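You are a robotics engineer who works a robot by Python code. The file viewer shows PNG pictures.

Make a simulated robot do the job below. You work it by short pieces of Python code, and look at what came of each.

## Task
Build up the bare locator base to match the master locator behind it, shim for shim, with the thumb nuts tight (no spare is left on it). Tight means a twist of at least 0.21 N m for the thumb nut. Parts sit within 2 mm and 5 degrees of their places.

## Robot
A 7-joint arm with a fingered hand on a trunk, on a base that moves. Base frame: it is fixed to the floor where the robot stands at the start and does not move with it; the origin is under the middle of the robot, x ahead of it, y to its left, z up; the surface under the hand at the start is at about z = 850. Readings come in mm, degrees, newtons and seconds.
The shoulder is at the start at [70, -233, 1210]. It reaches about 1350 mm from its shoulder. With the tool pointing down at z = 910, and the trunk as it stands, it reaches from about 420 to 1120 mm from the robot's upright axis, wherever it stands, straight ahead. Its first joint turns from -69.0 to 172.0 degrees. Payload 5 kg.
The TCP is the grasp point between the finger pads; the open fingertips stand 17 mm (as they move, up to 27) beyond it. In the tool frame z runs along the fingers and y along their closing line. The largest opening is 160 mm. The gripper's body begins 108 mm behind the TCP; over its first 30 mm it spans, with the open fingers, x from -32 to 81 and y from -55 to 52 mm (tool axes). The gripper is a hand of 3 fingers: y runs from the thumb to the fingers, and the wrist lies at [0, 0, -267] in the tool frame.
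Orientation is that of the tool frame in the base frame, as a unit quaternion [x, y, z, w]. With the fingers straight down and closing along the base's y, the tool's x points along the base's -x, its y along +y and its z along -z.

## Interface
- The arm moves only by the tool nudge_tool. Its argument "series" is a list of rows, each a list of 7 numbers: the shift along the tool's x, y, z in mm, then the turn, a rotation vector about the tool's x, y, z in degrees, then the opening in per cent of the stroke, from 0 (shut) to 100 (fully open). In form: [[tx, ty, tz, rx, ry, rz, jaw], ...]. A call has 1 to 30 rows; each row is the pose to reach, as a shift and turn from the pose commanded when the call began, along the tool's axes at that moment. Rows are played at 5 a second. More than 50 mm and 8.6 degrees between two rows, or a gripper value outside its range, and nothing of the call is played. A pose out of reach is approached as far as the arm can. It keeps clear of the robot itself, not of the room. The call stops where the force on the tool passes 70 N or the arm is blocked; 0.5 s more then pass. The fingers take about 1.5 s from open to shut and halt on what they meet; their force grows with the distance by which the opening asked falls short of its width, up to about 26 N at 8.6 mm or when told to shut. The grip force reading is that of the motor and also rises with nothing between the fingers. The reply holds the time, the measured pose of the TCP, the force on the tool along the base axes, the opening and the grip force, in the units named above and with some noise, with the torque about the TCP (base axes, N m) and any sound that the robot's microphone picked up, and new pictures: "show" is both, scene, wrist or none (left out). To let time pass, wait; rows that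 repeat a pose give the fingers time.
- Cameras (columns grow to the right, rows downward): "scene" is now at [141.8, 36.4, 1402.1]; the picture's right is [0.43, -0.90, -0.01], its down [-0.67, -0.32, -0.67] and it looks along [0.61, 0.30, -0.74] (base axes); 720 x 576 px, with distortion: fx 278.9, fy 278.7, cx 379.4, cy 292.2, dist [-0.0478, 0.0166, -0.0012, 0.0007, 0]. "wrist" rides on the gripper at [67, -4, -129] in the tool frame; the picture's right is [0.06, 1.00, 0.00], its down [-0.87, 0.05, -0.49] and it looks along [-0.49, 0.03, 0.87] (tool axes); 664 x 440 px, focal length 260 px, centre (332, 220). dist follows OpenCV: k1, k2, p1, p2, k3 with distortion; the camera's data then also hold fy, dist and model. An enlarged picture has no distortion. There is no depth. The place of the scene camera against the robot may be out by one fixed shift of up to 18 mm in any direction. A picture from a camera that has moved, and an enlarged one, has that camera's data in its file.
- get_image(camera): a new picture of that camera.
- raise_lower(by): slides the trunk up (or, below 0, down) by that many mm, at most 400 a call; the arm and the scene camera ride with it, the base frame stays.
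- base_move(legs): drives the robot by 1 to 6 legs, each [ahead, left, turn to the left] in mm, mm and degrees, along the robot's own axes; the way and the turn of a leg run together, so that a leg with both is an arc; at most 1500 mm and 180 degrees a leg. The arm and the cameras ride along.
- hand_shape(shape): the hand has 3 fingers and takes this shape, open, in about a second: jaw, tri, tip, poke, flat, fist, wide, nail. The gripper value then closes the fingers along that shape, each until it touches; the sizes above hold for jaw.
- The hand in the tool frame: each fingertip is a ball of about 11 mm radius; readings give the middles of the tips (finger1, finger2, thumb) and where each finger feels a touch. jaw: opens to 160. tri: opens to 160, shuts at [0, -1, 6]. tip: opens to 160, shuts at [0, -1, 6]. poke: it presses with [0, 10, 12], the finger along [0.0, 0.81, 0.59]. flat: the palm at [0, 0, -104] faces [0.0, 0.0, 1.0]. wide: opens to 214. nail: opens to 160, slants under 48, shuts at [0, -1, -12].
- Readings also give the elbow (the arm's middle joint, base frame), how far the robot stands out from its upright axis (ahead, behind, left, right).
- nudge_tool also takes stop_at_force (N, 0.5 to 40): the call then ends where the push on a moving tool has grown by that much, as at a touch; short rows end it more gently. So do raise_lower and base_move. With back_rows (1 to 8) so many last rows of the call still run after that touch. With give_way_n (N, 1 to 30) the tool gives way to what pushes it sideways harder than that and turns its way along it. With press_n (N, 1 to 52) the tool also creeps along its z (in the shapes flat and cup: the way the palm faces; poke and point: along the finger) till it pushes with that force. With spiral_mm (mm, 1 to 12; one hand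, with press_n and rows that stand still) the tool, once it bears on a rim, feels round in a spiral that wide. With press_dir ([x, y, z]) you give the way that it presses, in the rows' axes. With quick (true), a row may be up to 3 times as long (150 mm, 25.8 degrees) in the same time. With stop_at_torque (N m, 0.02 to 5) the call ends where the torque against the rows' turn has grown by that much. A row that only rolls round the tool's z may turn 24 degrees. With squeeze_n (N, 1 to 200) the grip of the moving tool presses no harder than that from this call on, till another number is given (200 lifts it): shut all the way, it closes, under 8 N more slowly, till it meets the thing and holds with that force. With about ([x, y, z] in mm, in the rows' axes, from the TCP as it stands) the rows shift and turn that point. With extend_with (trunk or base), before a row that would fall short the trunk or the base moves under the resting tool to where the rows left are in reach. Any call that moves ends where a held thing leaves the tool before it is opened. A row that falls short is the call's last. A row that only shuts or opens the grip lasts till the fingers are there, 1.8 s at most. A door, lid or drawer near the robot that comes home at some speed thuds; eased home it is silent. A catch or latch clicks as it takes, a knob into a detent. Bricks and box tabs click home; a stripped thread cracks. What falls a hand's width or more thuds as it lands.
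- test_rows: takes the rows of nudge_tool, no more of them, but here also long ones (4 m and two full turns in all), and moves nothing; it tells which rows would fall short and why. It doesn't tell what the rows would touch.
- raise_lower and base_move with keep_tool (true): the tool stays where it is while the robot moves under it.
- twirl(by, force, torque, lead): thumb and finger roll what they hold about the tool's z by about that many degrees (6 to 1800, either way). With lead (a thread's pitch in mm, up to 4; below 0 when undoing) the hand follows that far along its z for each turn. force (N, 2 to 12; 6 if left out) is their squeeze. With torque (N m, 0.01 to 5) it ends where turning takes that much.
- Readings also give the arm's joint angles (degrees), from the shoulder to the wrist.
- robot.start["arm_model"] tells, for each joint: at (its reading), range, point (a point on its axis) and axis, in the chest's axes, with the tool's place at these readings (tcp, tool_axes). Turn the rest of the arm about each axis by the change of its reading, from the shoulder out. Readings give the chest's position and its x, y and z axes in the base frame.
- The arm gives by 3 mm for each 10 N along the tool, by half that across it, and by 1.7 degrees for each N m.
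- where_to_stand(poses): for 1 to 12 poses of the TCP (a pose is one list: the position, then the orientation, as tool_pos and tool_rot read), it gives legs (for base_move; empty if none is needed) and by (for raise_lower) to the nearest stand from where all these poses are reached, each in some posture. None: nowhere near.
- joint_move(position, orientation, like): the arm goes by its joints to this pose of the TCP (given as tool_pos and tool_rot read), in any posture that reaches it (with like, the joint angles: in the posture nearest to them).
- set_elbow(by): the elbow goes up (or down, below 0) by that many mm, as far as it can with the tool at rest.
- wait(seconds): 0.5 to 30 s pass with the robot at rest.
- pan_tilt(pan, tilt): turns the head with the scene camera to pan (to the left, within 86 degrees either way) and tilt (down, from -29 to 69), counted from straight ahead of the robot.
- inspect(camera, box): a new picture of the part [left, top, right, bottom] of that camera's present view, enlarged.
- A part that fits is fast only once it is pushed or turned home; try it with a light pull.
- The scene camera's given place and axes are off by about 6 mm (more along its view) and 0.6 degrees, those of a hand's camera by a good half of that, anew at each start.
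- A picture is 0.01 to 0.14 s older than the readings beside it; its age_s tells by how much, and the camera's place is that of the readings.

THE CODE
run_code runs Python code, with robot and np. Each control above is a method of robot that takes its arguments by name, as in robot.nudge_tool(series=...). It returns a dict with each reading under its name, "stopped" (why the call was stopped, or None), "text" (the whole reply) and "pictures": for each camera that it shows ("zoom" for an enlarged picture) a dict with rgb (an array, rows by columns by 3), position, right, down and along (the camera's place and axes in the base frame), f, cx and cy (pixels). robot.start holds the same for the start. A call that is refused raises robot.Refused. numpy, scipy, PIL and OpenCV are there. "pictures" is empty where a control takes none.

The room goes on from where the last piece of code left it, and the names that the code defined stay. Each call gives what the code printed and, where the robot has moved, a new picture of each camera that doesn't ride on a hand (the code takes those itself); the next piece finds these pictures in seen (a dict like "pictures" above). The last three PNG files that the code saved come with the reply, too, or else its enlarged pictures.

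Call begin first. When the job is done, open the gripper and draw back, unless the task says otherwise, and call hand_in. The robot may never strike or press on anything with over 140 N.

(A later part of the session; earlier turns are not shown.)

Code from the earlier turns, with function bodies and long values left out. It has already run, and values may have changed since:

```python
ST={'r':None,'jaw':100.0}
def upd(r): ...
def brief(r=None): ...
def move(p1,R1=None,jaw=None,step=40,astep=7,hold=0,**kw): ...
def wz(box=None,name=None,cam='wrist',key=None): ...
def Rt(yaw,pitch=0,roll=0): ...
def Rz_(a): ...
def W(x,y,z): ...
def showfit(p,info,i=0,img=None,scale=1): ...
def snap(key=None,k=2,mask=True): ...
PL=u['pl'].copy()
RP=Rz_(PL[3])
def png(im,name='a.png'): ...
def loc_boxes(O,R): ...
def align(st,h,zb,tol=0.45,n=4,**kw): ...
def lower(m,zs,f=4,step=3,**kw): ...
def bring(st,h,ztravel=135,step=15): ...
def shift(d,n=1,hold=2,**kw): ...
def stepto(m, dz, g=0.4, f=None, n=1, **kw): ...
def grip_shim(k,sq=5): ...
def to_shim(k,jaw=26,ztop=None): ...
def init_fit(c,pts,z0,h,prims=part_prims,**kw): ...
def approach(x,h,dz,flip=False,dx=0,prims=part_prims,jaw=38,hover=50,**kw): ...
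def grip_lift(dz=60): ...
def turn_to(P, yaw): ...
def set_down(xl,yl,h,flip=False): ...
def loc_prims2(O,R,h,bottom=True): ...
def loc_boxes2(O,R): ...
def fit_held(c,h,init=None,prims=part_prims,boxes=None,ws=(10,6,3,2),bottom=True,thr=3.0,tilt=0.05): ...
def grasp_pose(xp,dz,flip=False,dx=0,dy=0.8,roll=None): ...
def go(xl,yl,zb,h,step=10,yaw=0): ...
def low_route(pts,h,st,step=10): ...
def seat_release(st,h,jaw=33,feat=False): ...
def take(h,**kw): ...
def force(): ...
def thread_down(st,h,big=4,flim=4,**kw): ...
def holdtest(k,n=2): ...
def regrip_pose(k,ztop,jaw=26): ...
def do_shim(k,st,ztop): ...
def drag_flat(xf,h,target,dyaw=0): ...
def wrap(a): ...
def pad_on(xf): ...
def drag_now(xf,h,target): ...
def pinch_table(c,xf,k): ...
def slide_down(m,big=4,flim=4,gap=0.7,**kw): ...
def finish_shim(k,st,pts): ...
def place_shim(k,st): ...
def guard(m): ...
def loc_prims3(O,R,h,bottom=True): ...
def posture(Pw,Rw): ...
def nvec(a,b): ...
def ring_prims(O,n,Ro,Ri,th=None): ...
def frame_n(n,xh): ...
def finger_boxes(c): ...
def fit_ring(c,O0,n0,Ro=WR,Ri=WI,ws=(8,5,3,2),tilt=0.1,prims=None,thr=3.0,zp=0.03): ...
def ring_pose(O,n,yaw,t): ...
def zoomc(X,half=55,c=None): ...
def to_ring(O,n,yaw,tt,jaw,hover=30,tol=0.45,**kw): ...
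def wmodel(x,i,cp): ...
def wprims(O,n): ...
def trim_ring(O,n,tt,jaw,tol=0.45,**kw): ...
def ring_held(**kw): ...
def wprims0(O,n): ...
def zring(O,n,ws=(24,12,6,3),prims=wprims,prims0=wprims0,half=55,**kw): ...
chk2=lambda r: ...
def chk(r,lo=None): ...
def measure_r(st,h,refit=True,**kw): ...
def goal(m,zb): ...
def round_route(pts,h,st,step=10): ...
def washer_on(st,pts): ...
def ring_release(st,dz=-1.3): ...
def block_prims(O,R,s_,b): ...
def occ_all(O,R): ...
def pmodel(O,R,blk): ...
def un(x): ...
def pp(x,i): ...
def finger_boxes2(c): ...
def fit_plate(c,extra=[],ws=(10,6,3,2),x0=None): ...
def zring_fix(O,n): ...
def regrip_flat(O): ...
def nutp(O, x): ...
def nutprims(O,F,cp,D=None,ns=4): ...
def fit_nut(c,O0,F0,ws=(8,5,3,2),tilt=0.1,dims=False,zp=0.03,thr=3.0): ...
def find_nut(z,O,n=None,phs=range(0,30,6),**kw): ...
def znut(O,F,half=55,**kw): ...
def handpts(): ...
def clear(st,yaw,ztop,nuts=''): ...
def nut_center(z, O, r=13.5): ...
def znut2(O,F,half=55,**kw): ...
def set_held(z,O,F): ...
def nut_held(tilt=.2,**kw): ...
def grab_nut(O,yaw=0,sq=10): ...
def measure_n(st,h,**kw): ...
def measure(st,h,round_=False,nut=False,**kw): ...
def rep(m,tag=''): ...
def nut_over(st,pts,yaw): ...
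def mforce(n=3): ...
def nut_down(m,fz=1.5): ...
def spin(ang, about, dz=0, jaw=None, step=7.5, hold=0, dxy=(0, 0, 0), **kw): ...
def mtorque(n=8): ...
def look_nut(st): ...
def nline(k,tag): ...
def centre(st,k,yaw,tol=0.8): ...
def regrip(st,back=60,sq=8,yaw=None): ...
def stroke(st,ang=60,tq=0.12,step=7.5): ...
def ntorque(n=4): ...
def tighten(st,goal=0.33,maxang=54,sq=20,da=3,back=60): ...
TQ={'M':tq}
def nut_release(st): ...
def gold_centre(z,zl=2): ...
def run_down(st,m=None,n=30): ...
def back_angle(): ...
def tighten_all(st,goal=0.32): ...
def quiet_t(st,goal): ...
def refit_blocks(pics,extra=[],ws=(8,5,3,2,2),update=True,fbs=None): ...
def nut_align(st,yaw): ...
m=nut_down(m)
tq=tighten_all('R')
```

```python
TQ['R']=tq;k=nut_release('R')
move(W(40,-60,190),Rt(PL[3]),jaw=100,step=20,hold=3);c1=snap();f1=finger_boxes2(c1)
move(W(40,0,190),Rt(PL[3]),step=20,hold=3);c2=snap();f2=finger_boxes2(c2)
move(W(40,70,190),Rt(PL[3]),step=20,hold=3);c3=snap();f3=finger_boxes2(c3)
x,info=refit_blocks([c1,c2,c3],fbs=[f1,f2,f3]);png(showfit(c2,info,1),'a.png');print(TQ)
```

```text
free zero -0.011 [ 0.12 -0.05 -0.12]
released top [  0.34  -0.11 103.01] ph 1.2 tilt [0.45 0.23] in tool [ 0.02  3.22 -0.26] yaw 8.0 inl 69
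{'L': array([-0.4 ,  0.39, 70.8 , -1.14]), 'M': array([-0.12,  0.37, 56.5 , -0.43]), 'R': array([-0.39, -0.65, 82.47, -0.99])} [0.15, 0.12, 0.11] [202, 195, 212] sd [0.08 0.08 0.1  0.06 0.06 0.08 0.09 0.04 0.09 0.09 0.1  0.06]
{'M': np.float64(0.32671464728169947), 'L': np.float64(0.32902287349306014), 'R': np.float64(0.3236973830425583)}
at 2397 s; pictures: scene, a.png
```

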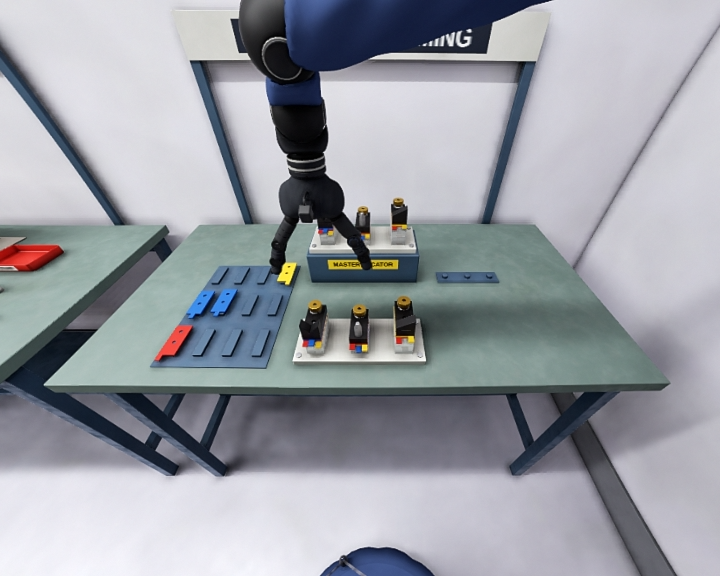

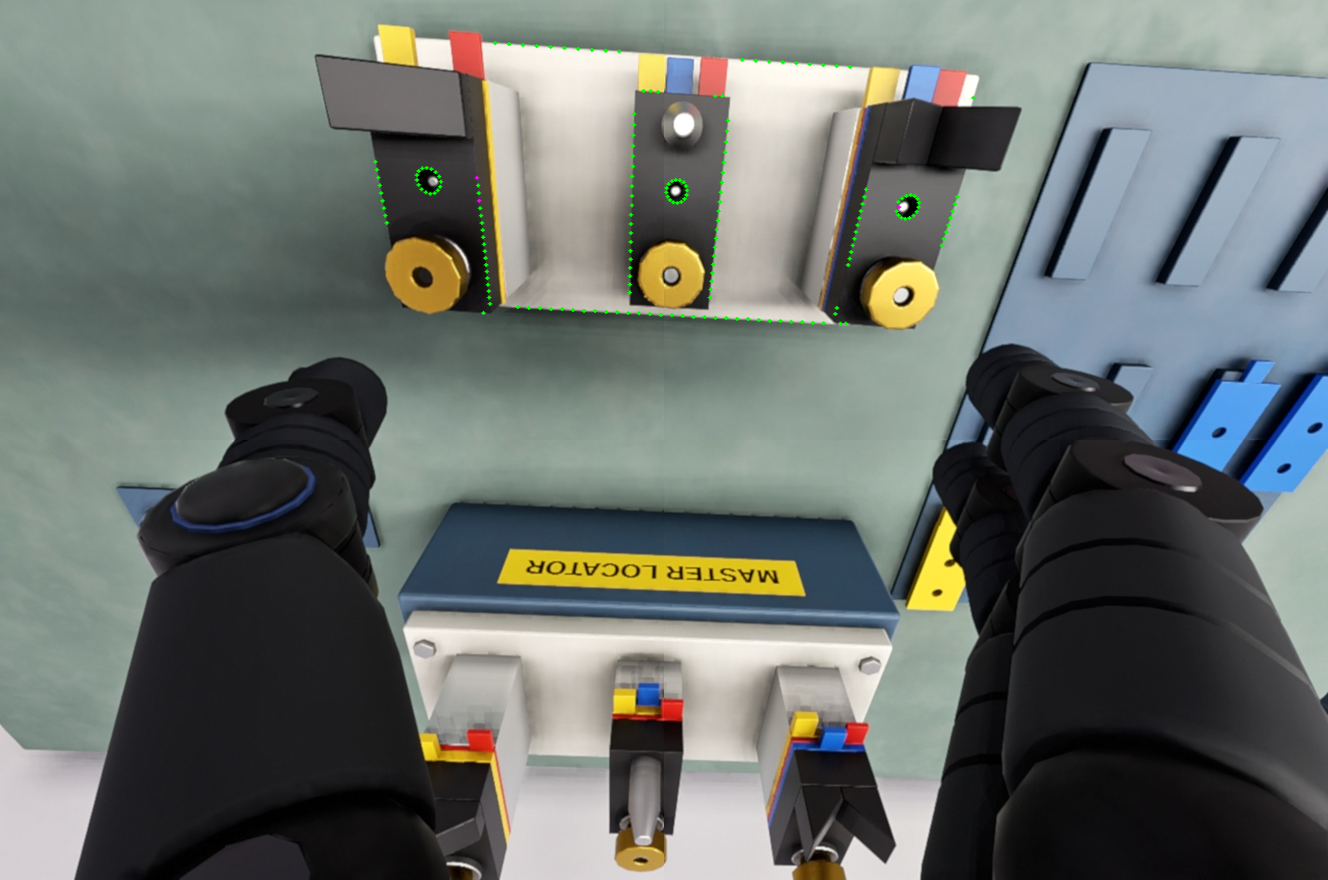

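```python
move(W(90,-150,190),Rt(PL[3]+20),step=30);move(W(100,-330,150),Rt(PL[3]+90),step=30)
nn=RP@nvec(0,-25);Rd=frame_n(nn,Rz_(PL[3]+90)[:,0])@np.diag([-1.,1,-1])
move(W(105,-290,45),Rd,step=20,hold=3,stop_at_force=8);brief()
c=snap();png(c['rgb'][::-1,::-1],'c.png')
a=zoomc(W(15,-60,62),60)['rgb'][::-1,::-1];b=zoomc(W(25,60,75),40)['rgb'][::-1,::-1]
move(W(105,-330,135),Rd,step=20);move(W(395,-350,135),Rd,step=30,hold=3,stop_at_force=8)
c2=snap();png(c2['rgb'][::-1,::-1],'b.png')
a2=zoomc(W(315,-60,157),60)['rgb'][::-1,::-1];b2=zoomc(W(325,60,170),40)['rgb'][::-1,::-1]
png(np.vstack([np.hstack([a,b]),np.hstack([a2,b2])]),'a.png')
```

```text
t=2407 pos [ 571.4 -119.6  911.7] yaw 100.1 z-axis [-0.082, 0.417, -0.905] F [0.0, -0.3, 0.2] open 159.5 gf 0.0 stop None
at 2421 s; pictures: scene, c.png, b.png, a.png
```

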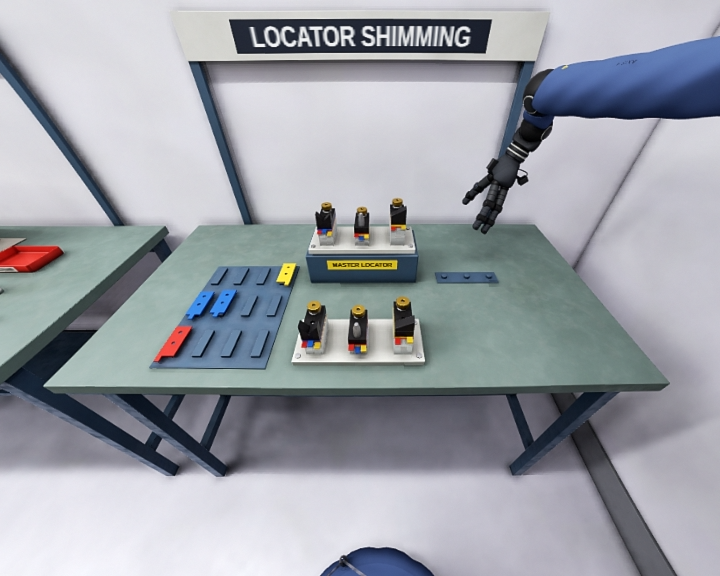

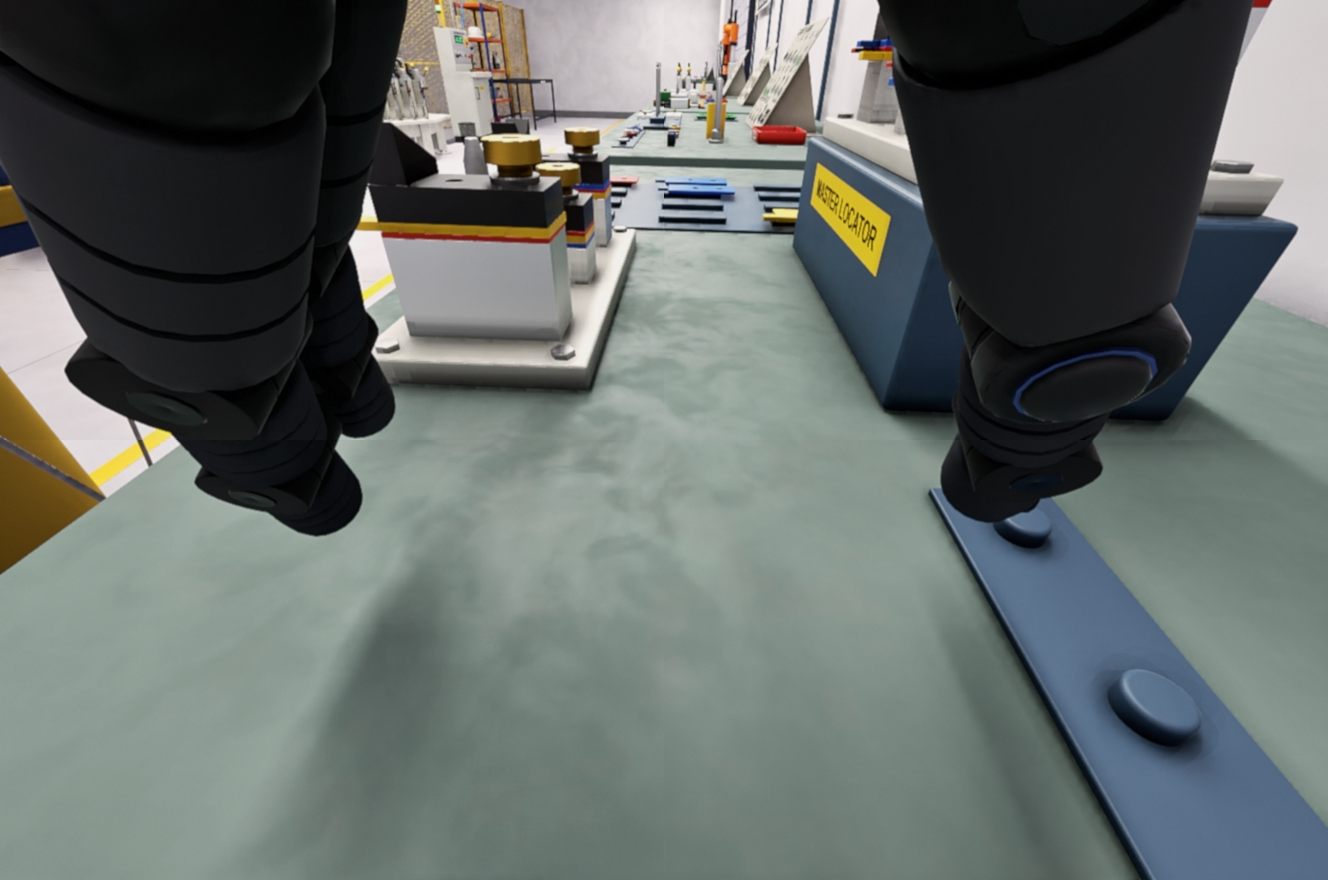

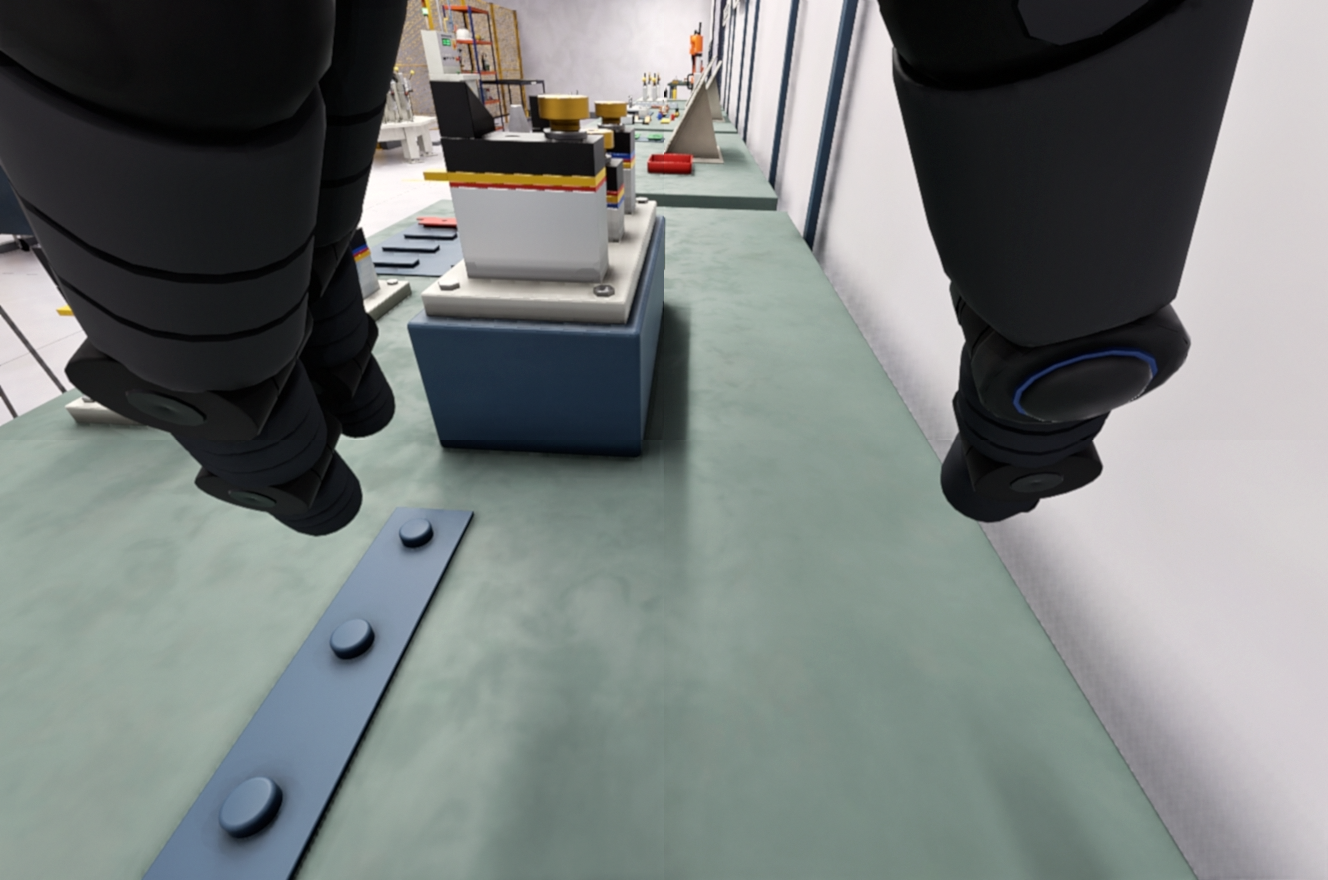

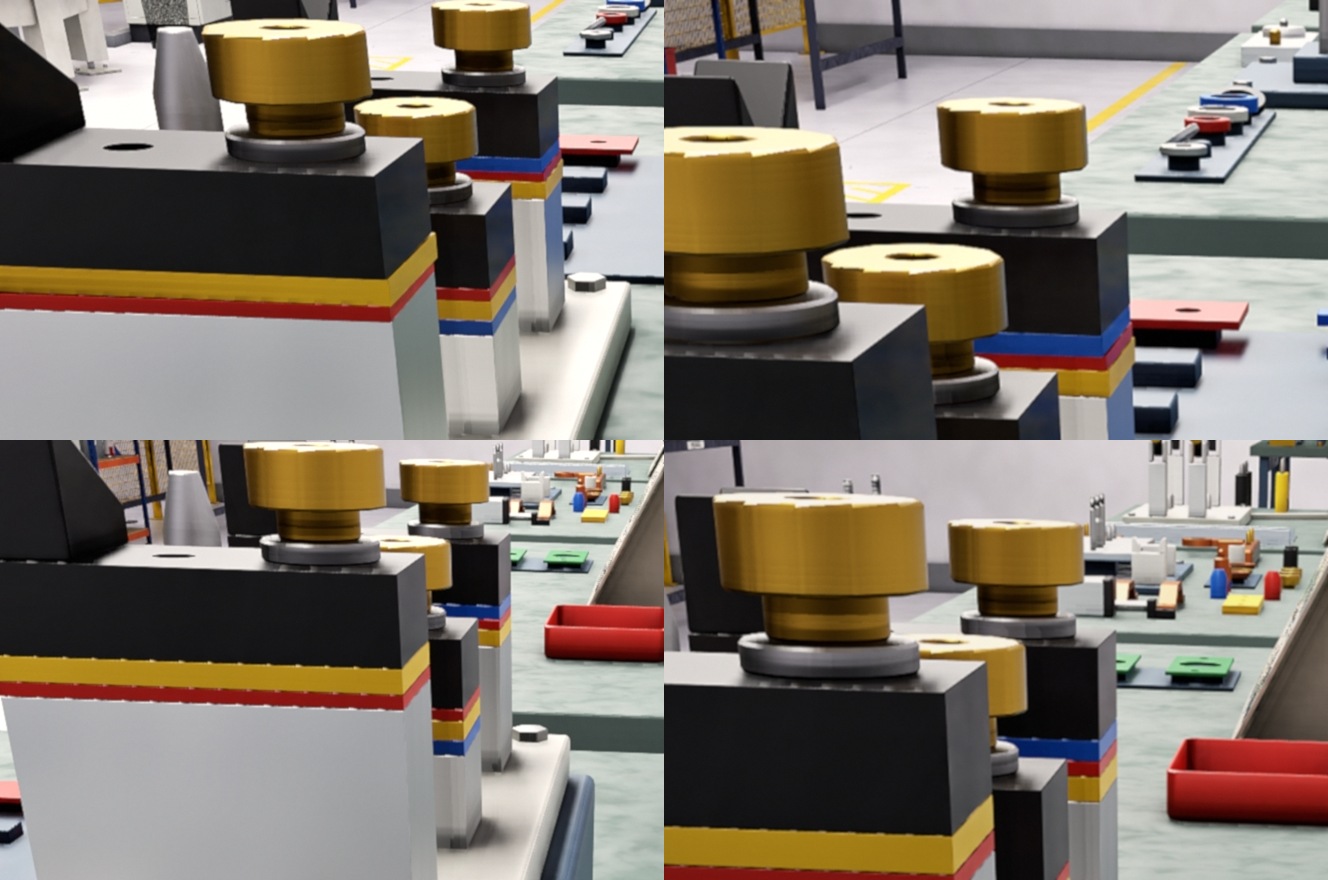

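```python
move(W(250,-400,200),Rt(PL[3]+90),step=30);move(W(60,-420,250),Rt(PL[3]+10),jaw=100,step=30,hold=2)
r=upd(robot.wait(seconds=2));brief()
q=wz([265,185,455,380],cam='scene');png(q['rgb'],'a.png')
q=wz([285,285,435,375],cam='scene');q2=wz([300,190,425,265],cam='scene');png(np.vstack([q2['rgb'],q['rgb']]) if q2['rgb'].shape[1]==q['rgb'].shape[1] else q['rgb'],'b.png')
```

```text
t=2428 pos [ 551.1 -257.1 1118.3] yaw 20.8 z-axis [-0.008, -0.001, -1.0] F [0.0, 0.0, 0.5] open 159.5 gf 0.1 stop None
at 2428 s; pictures: scene, a.png, b.png
```

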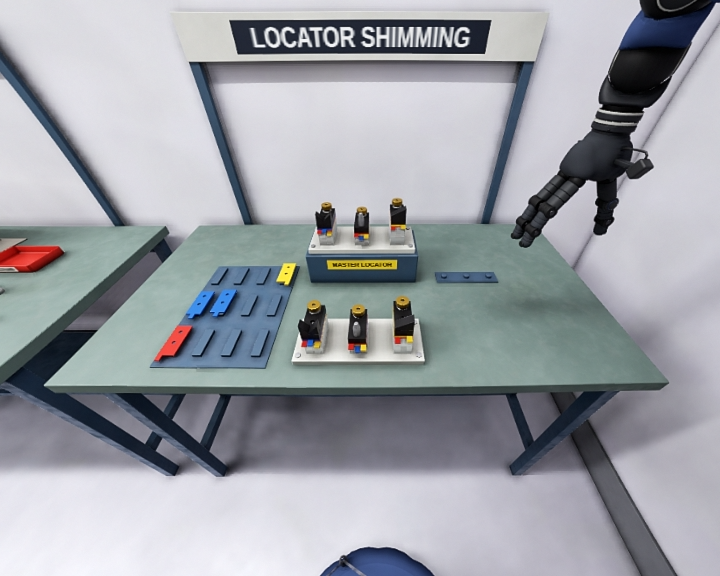

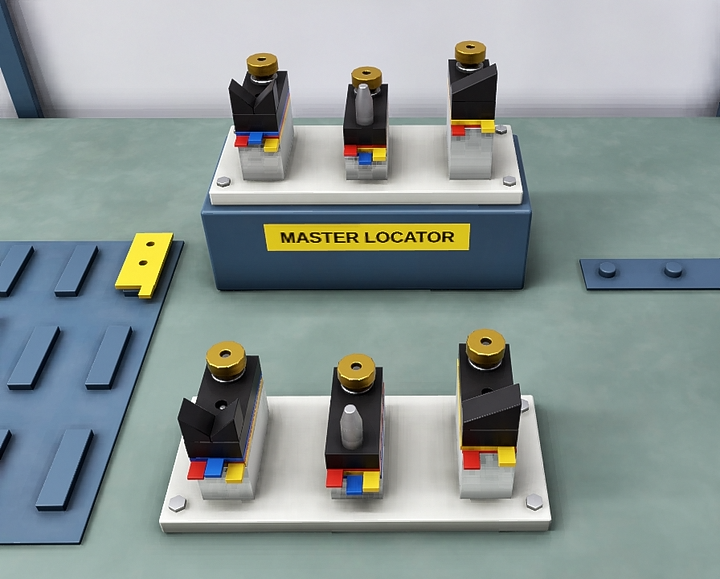

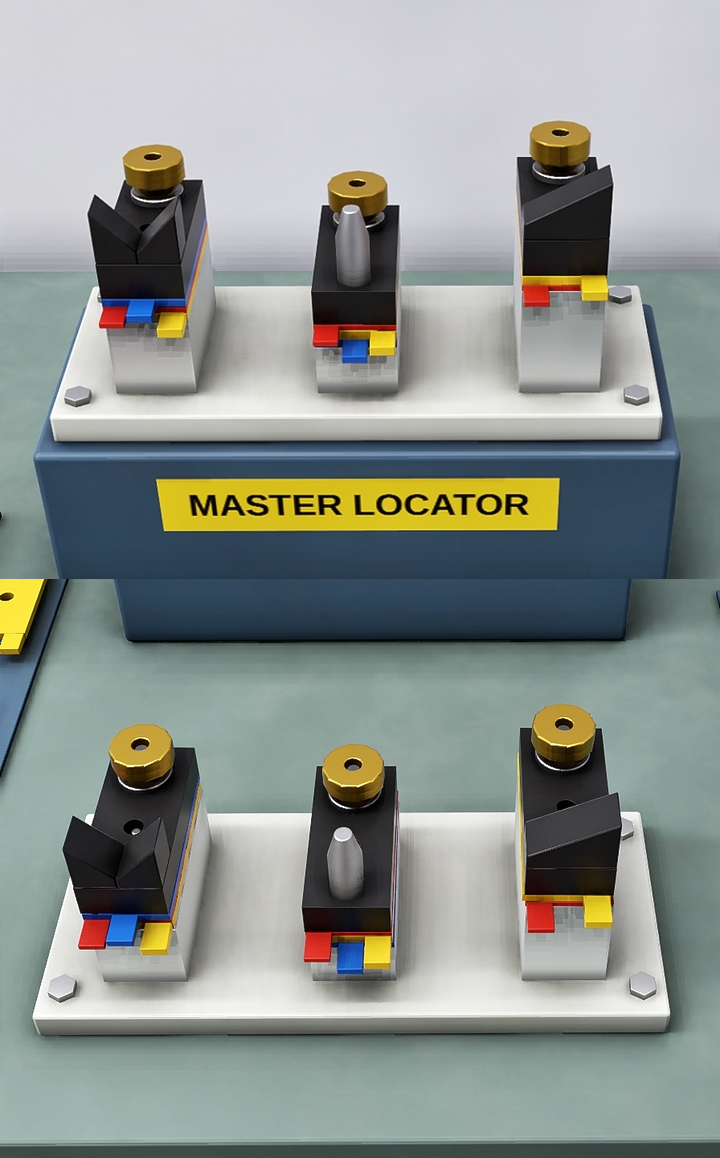

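Request:
hand_in()

```text
Handed in.
```

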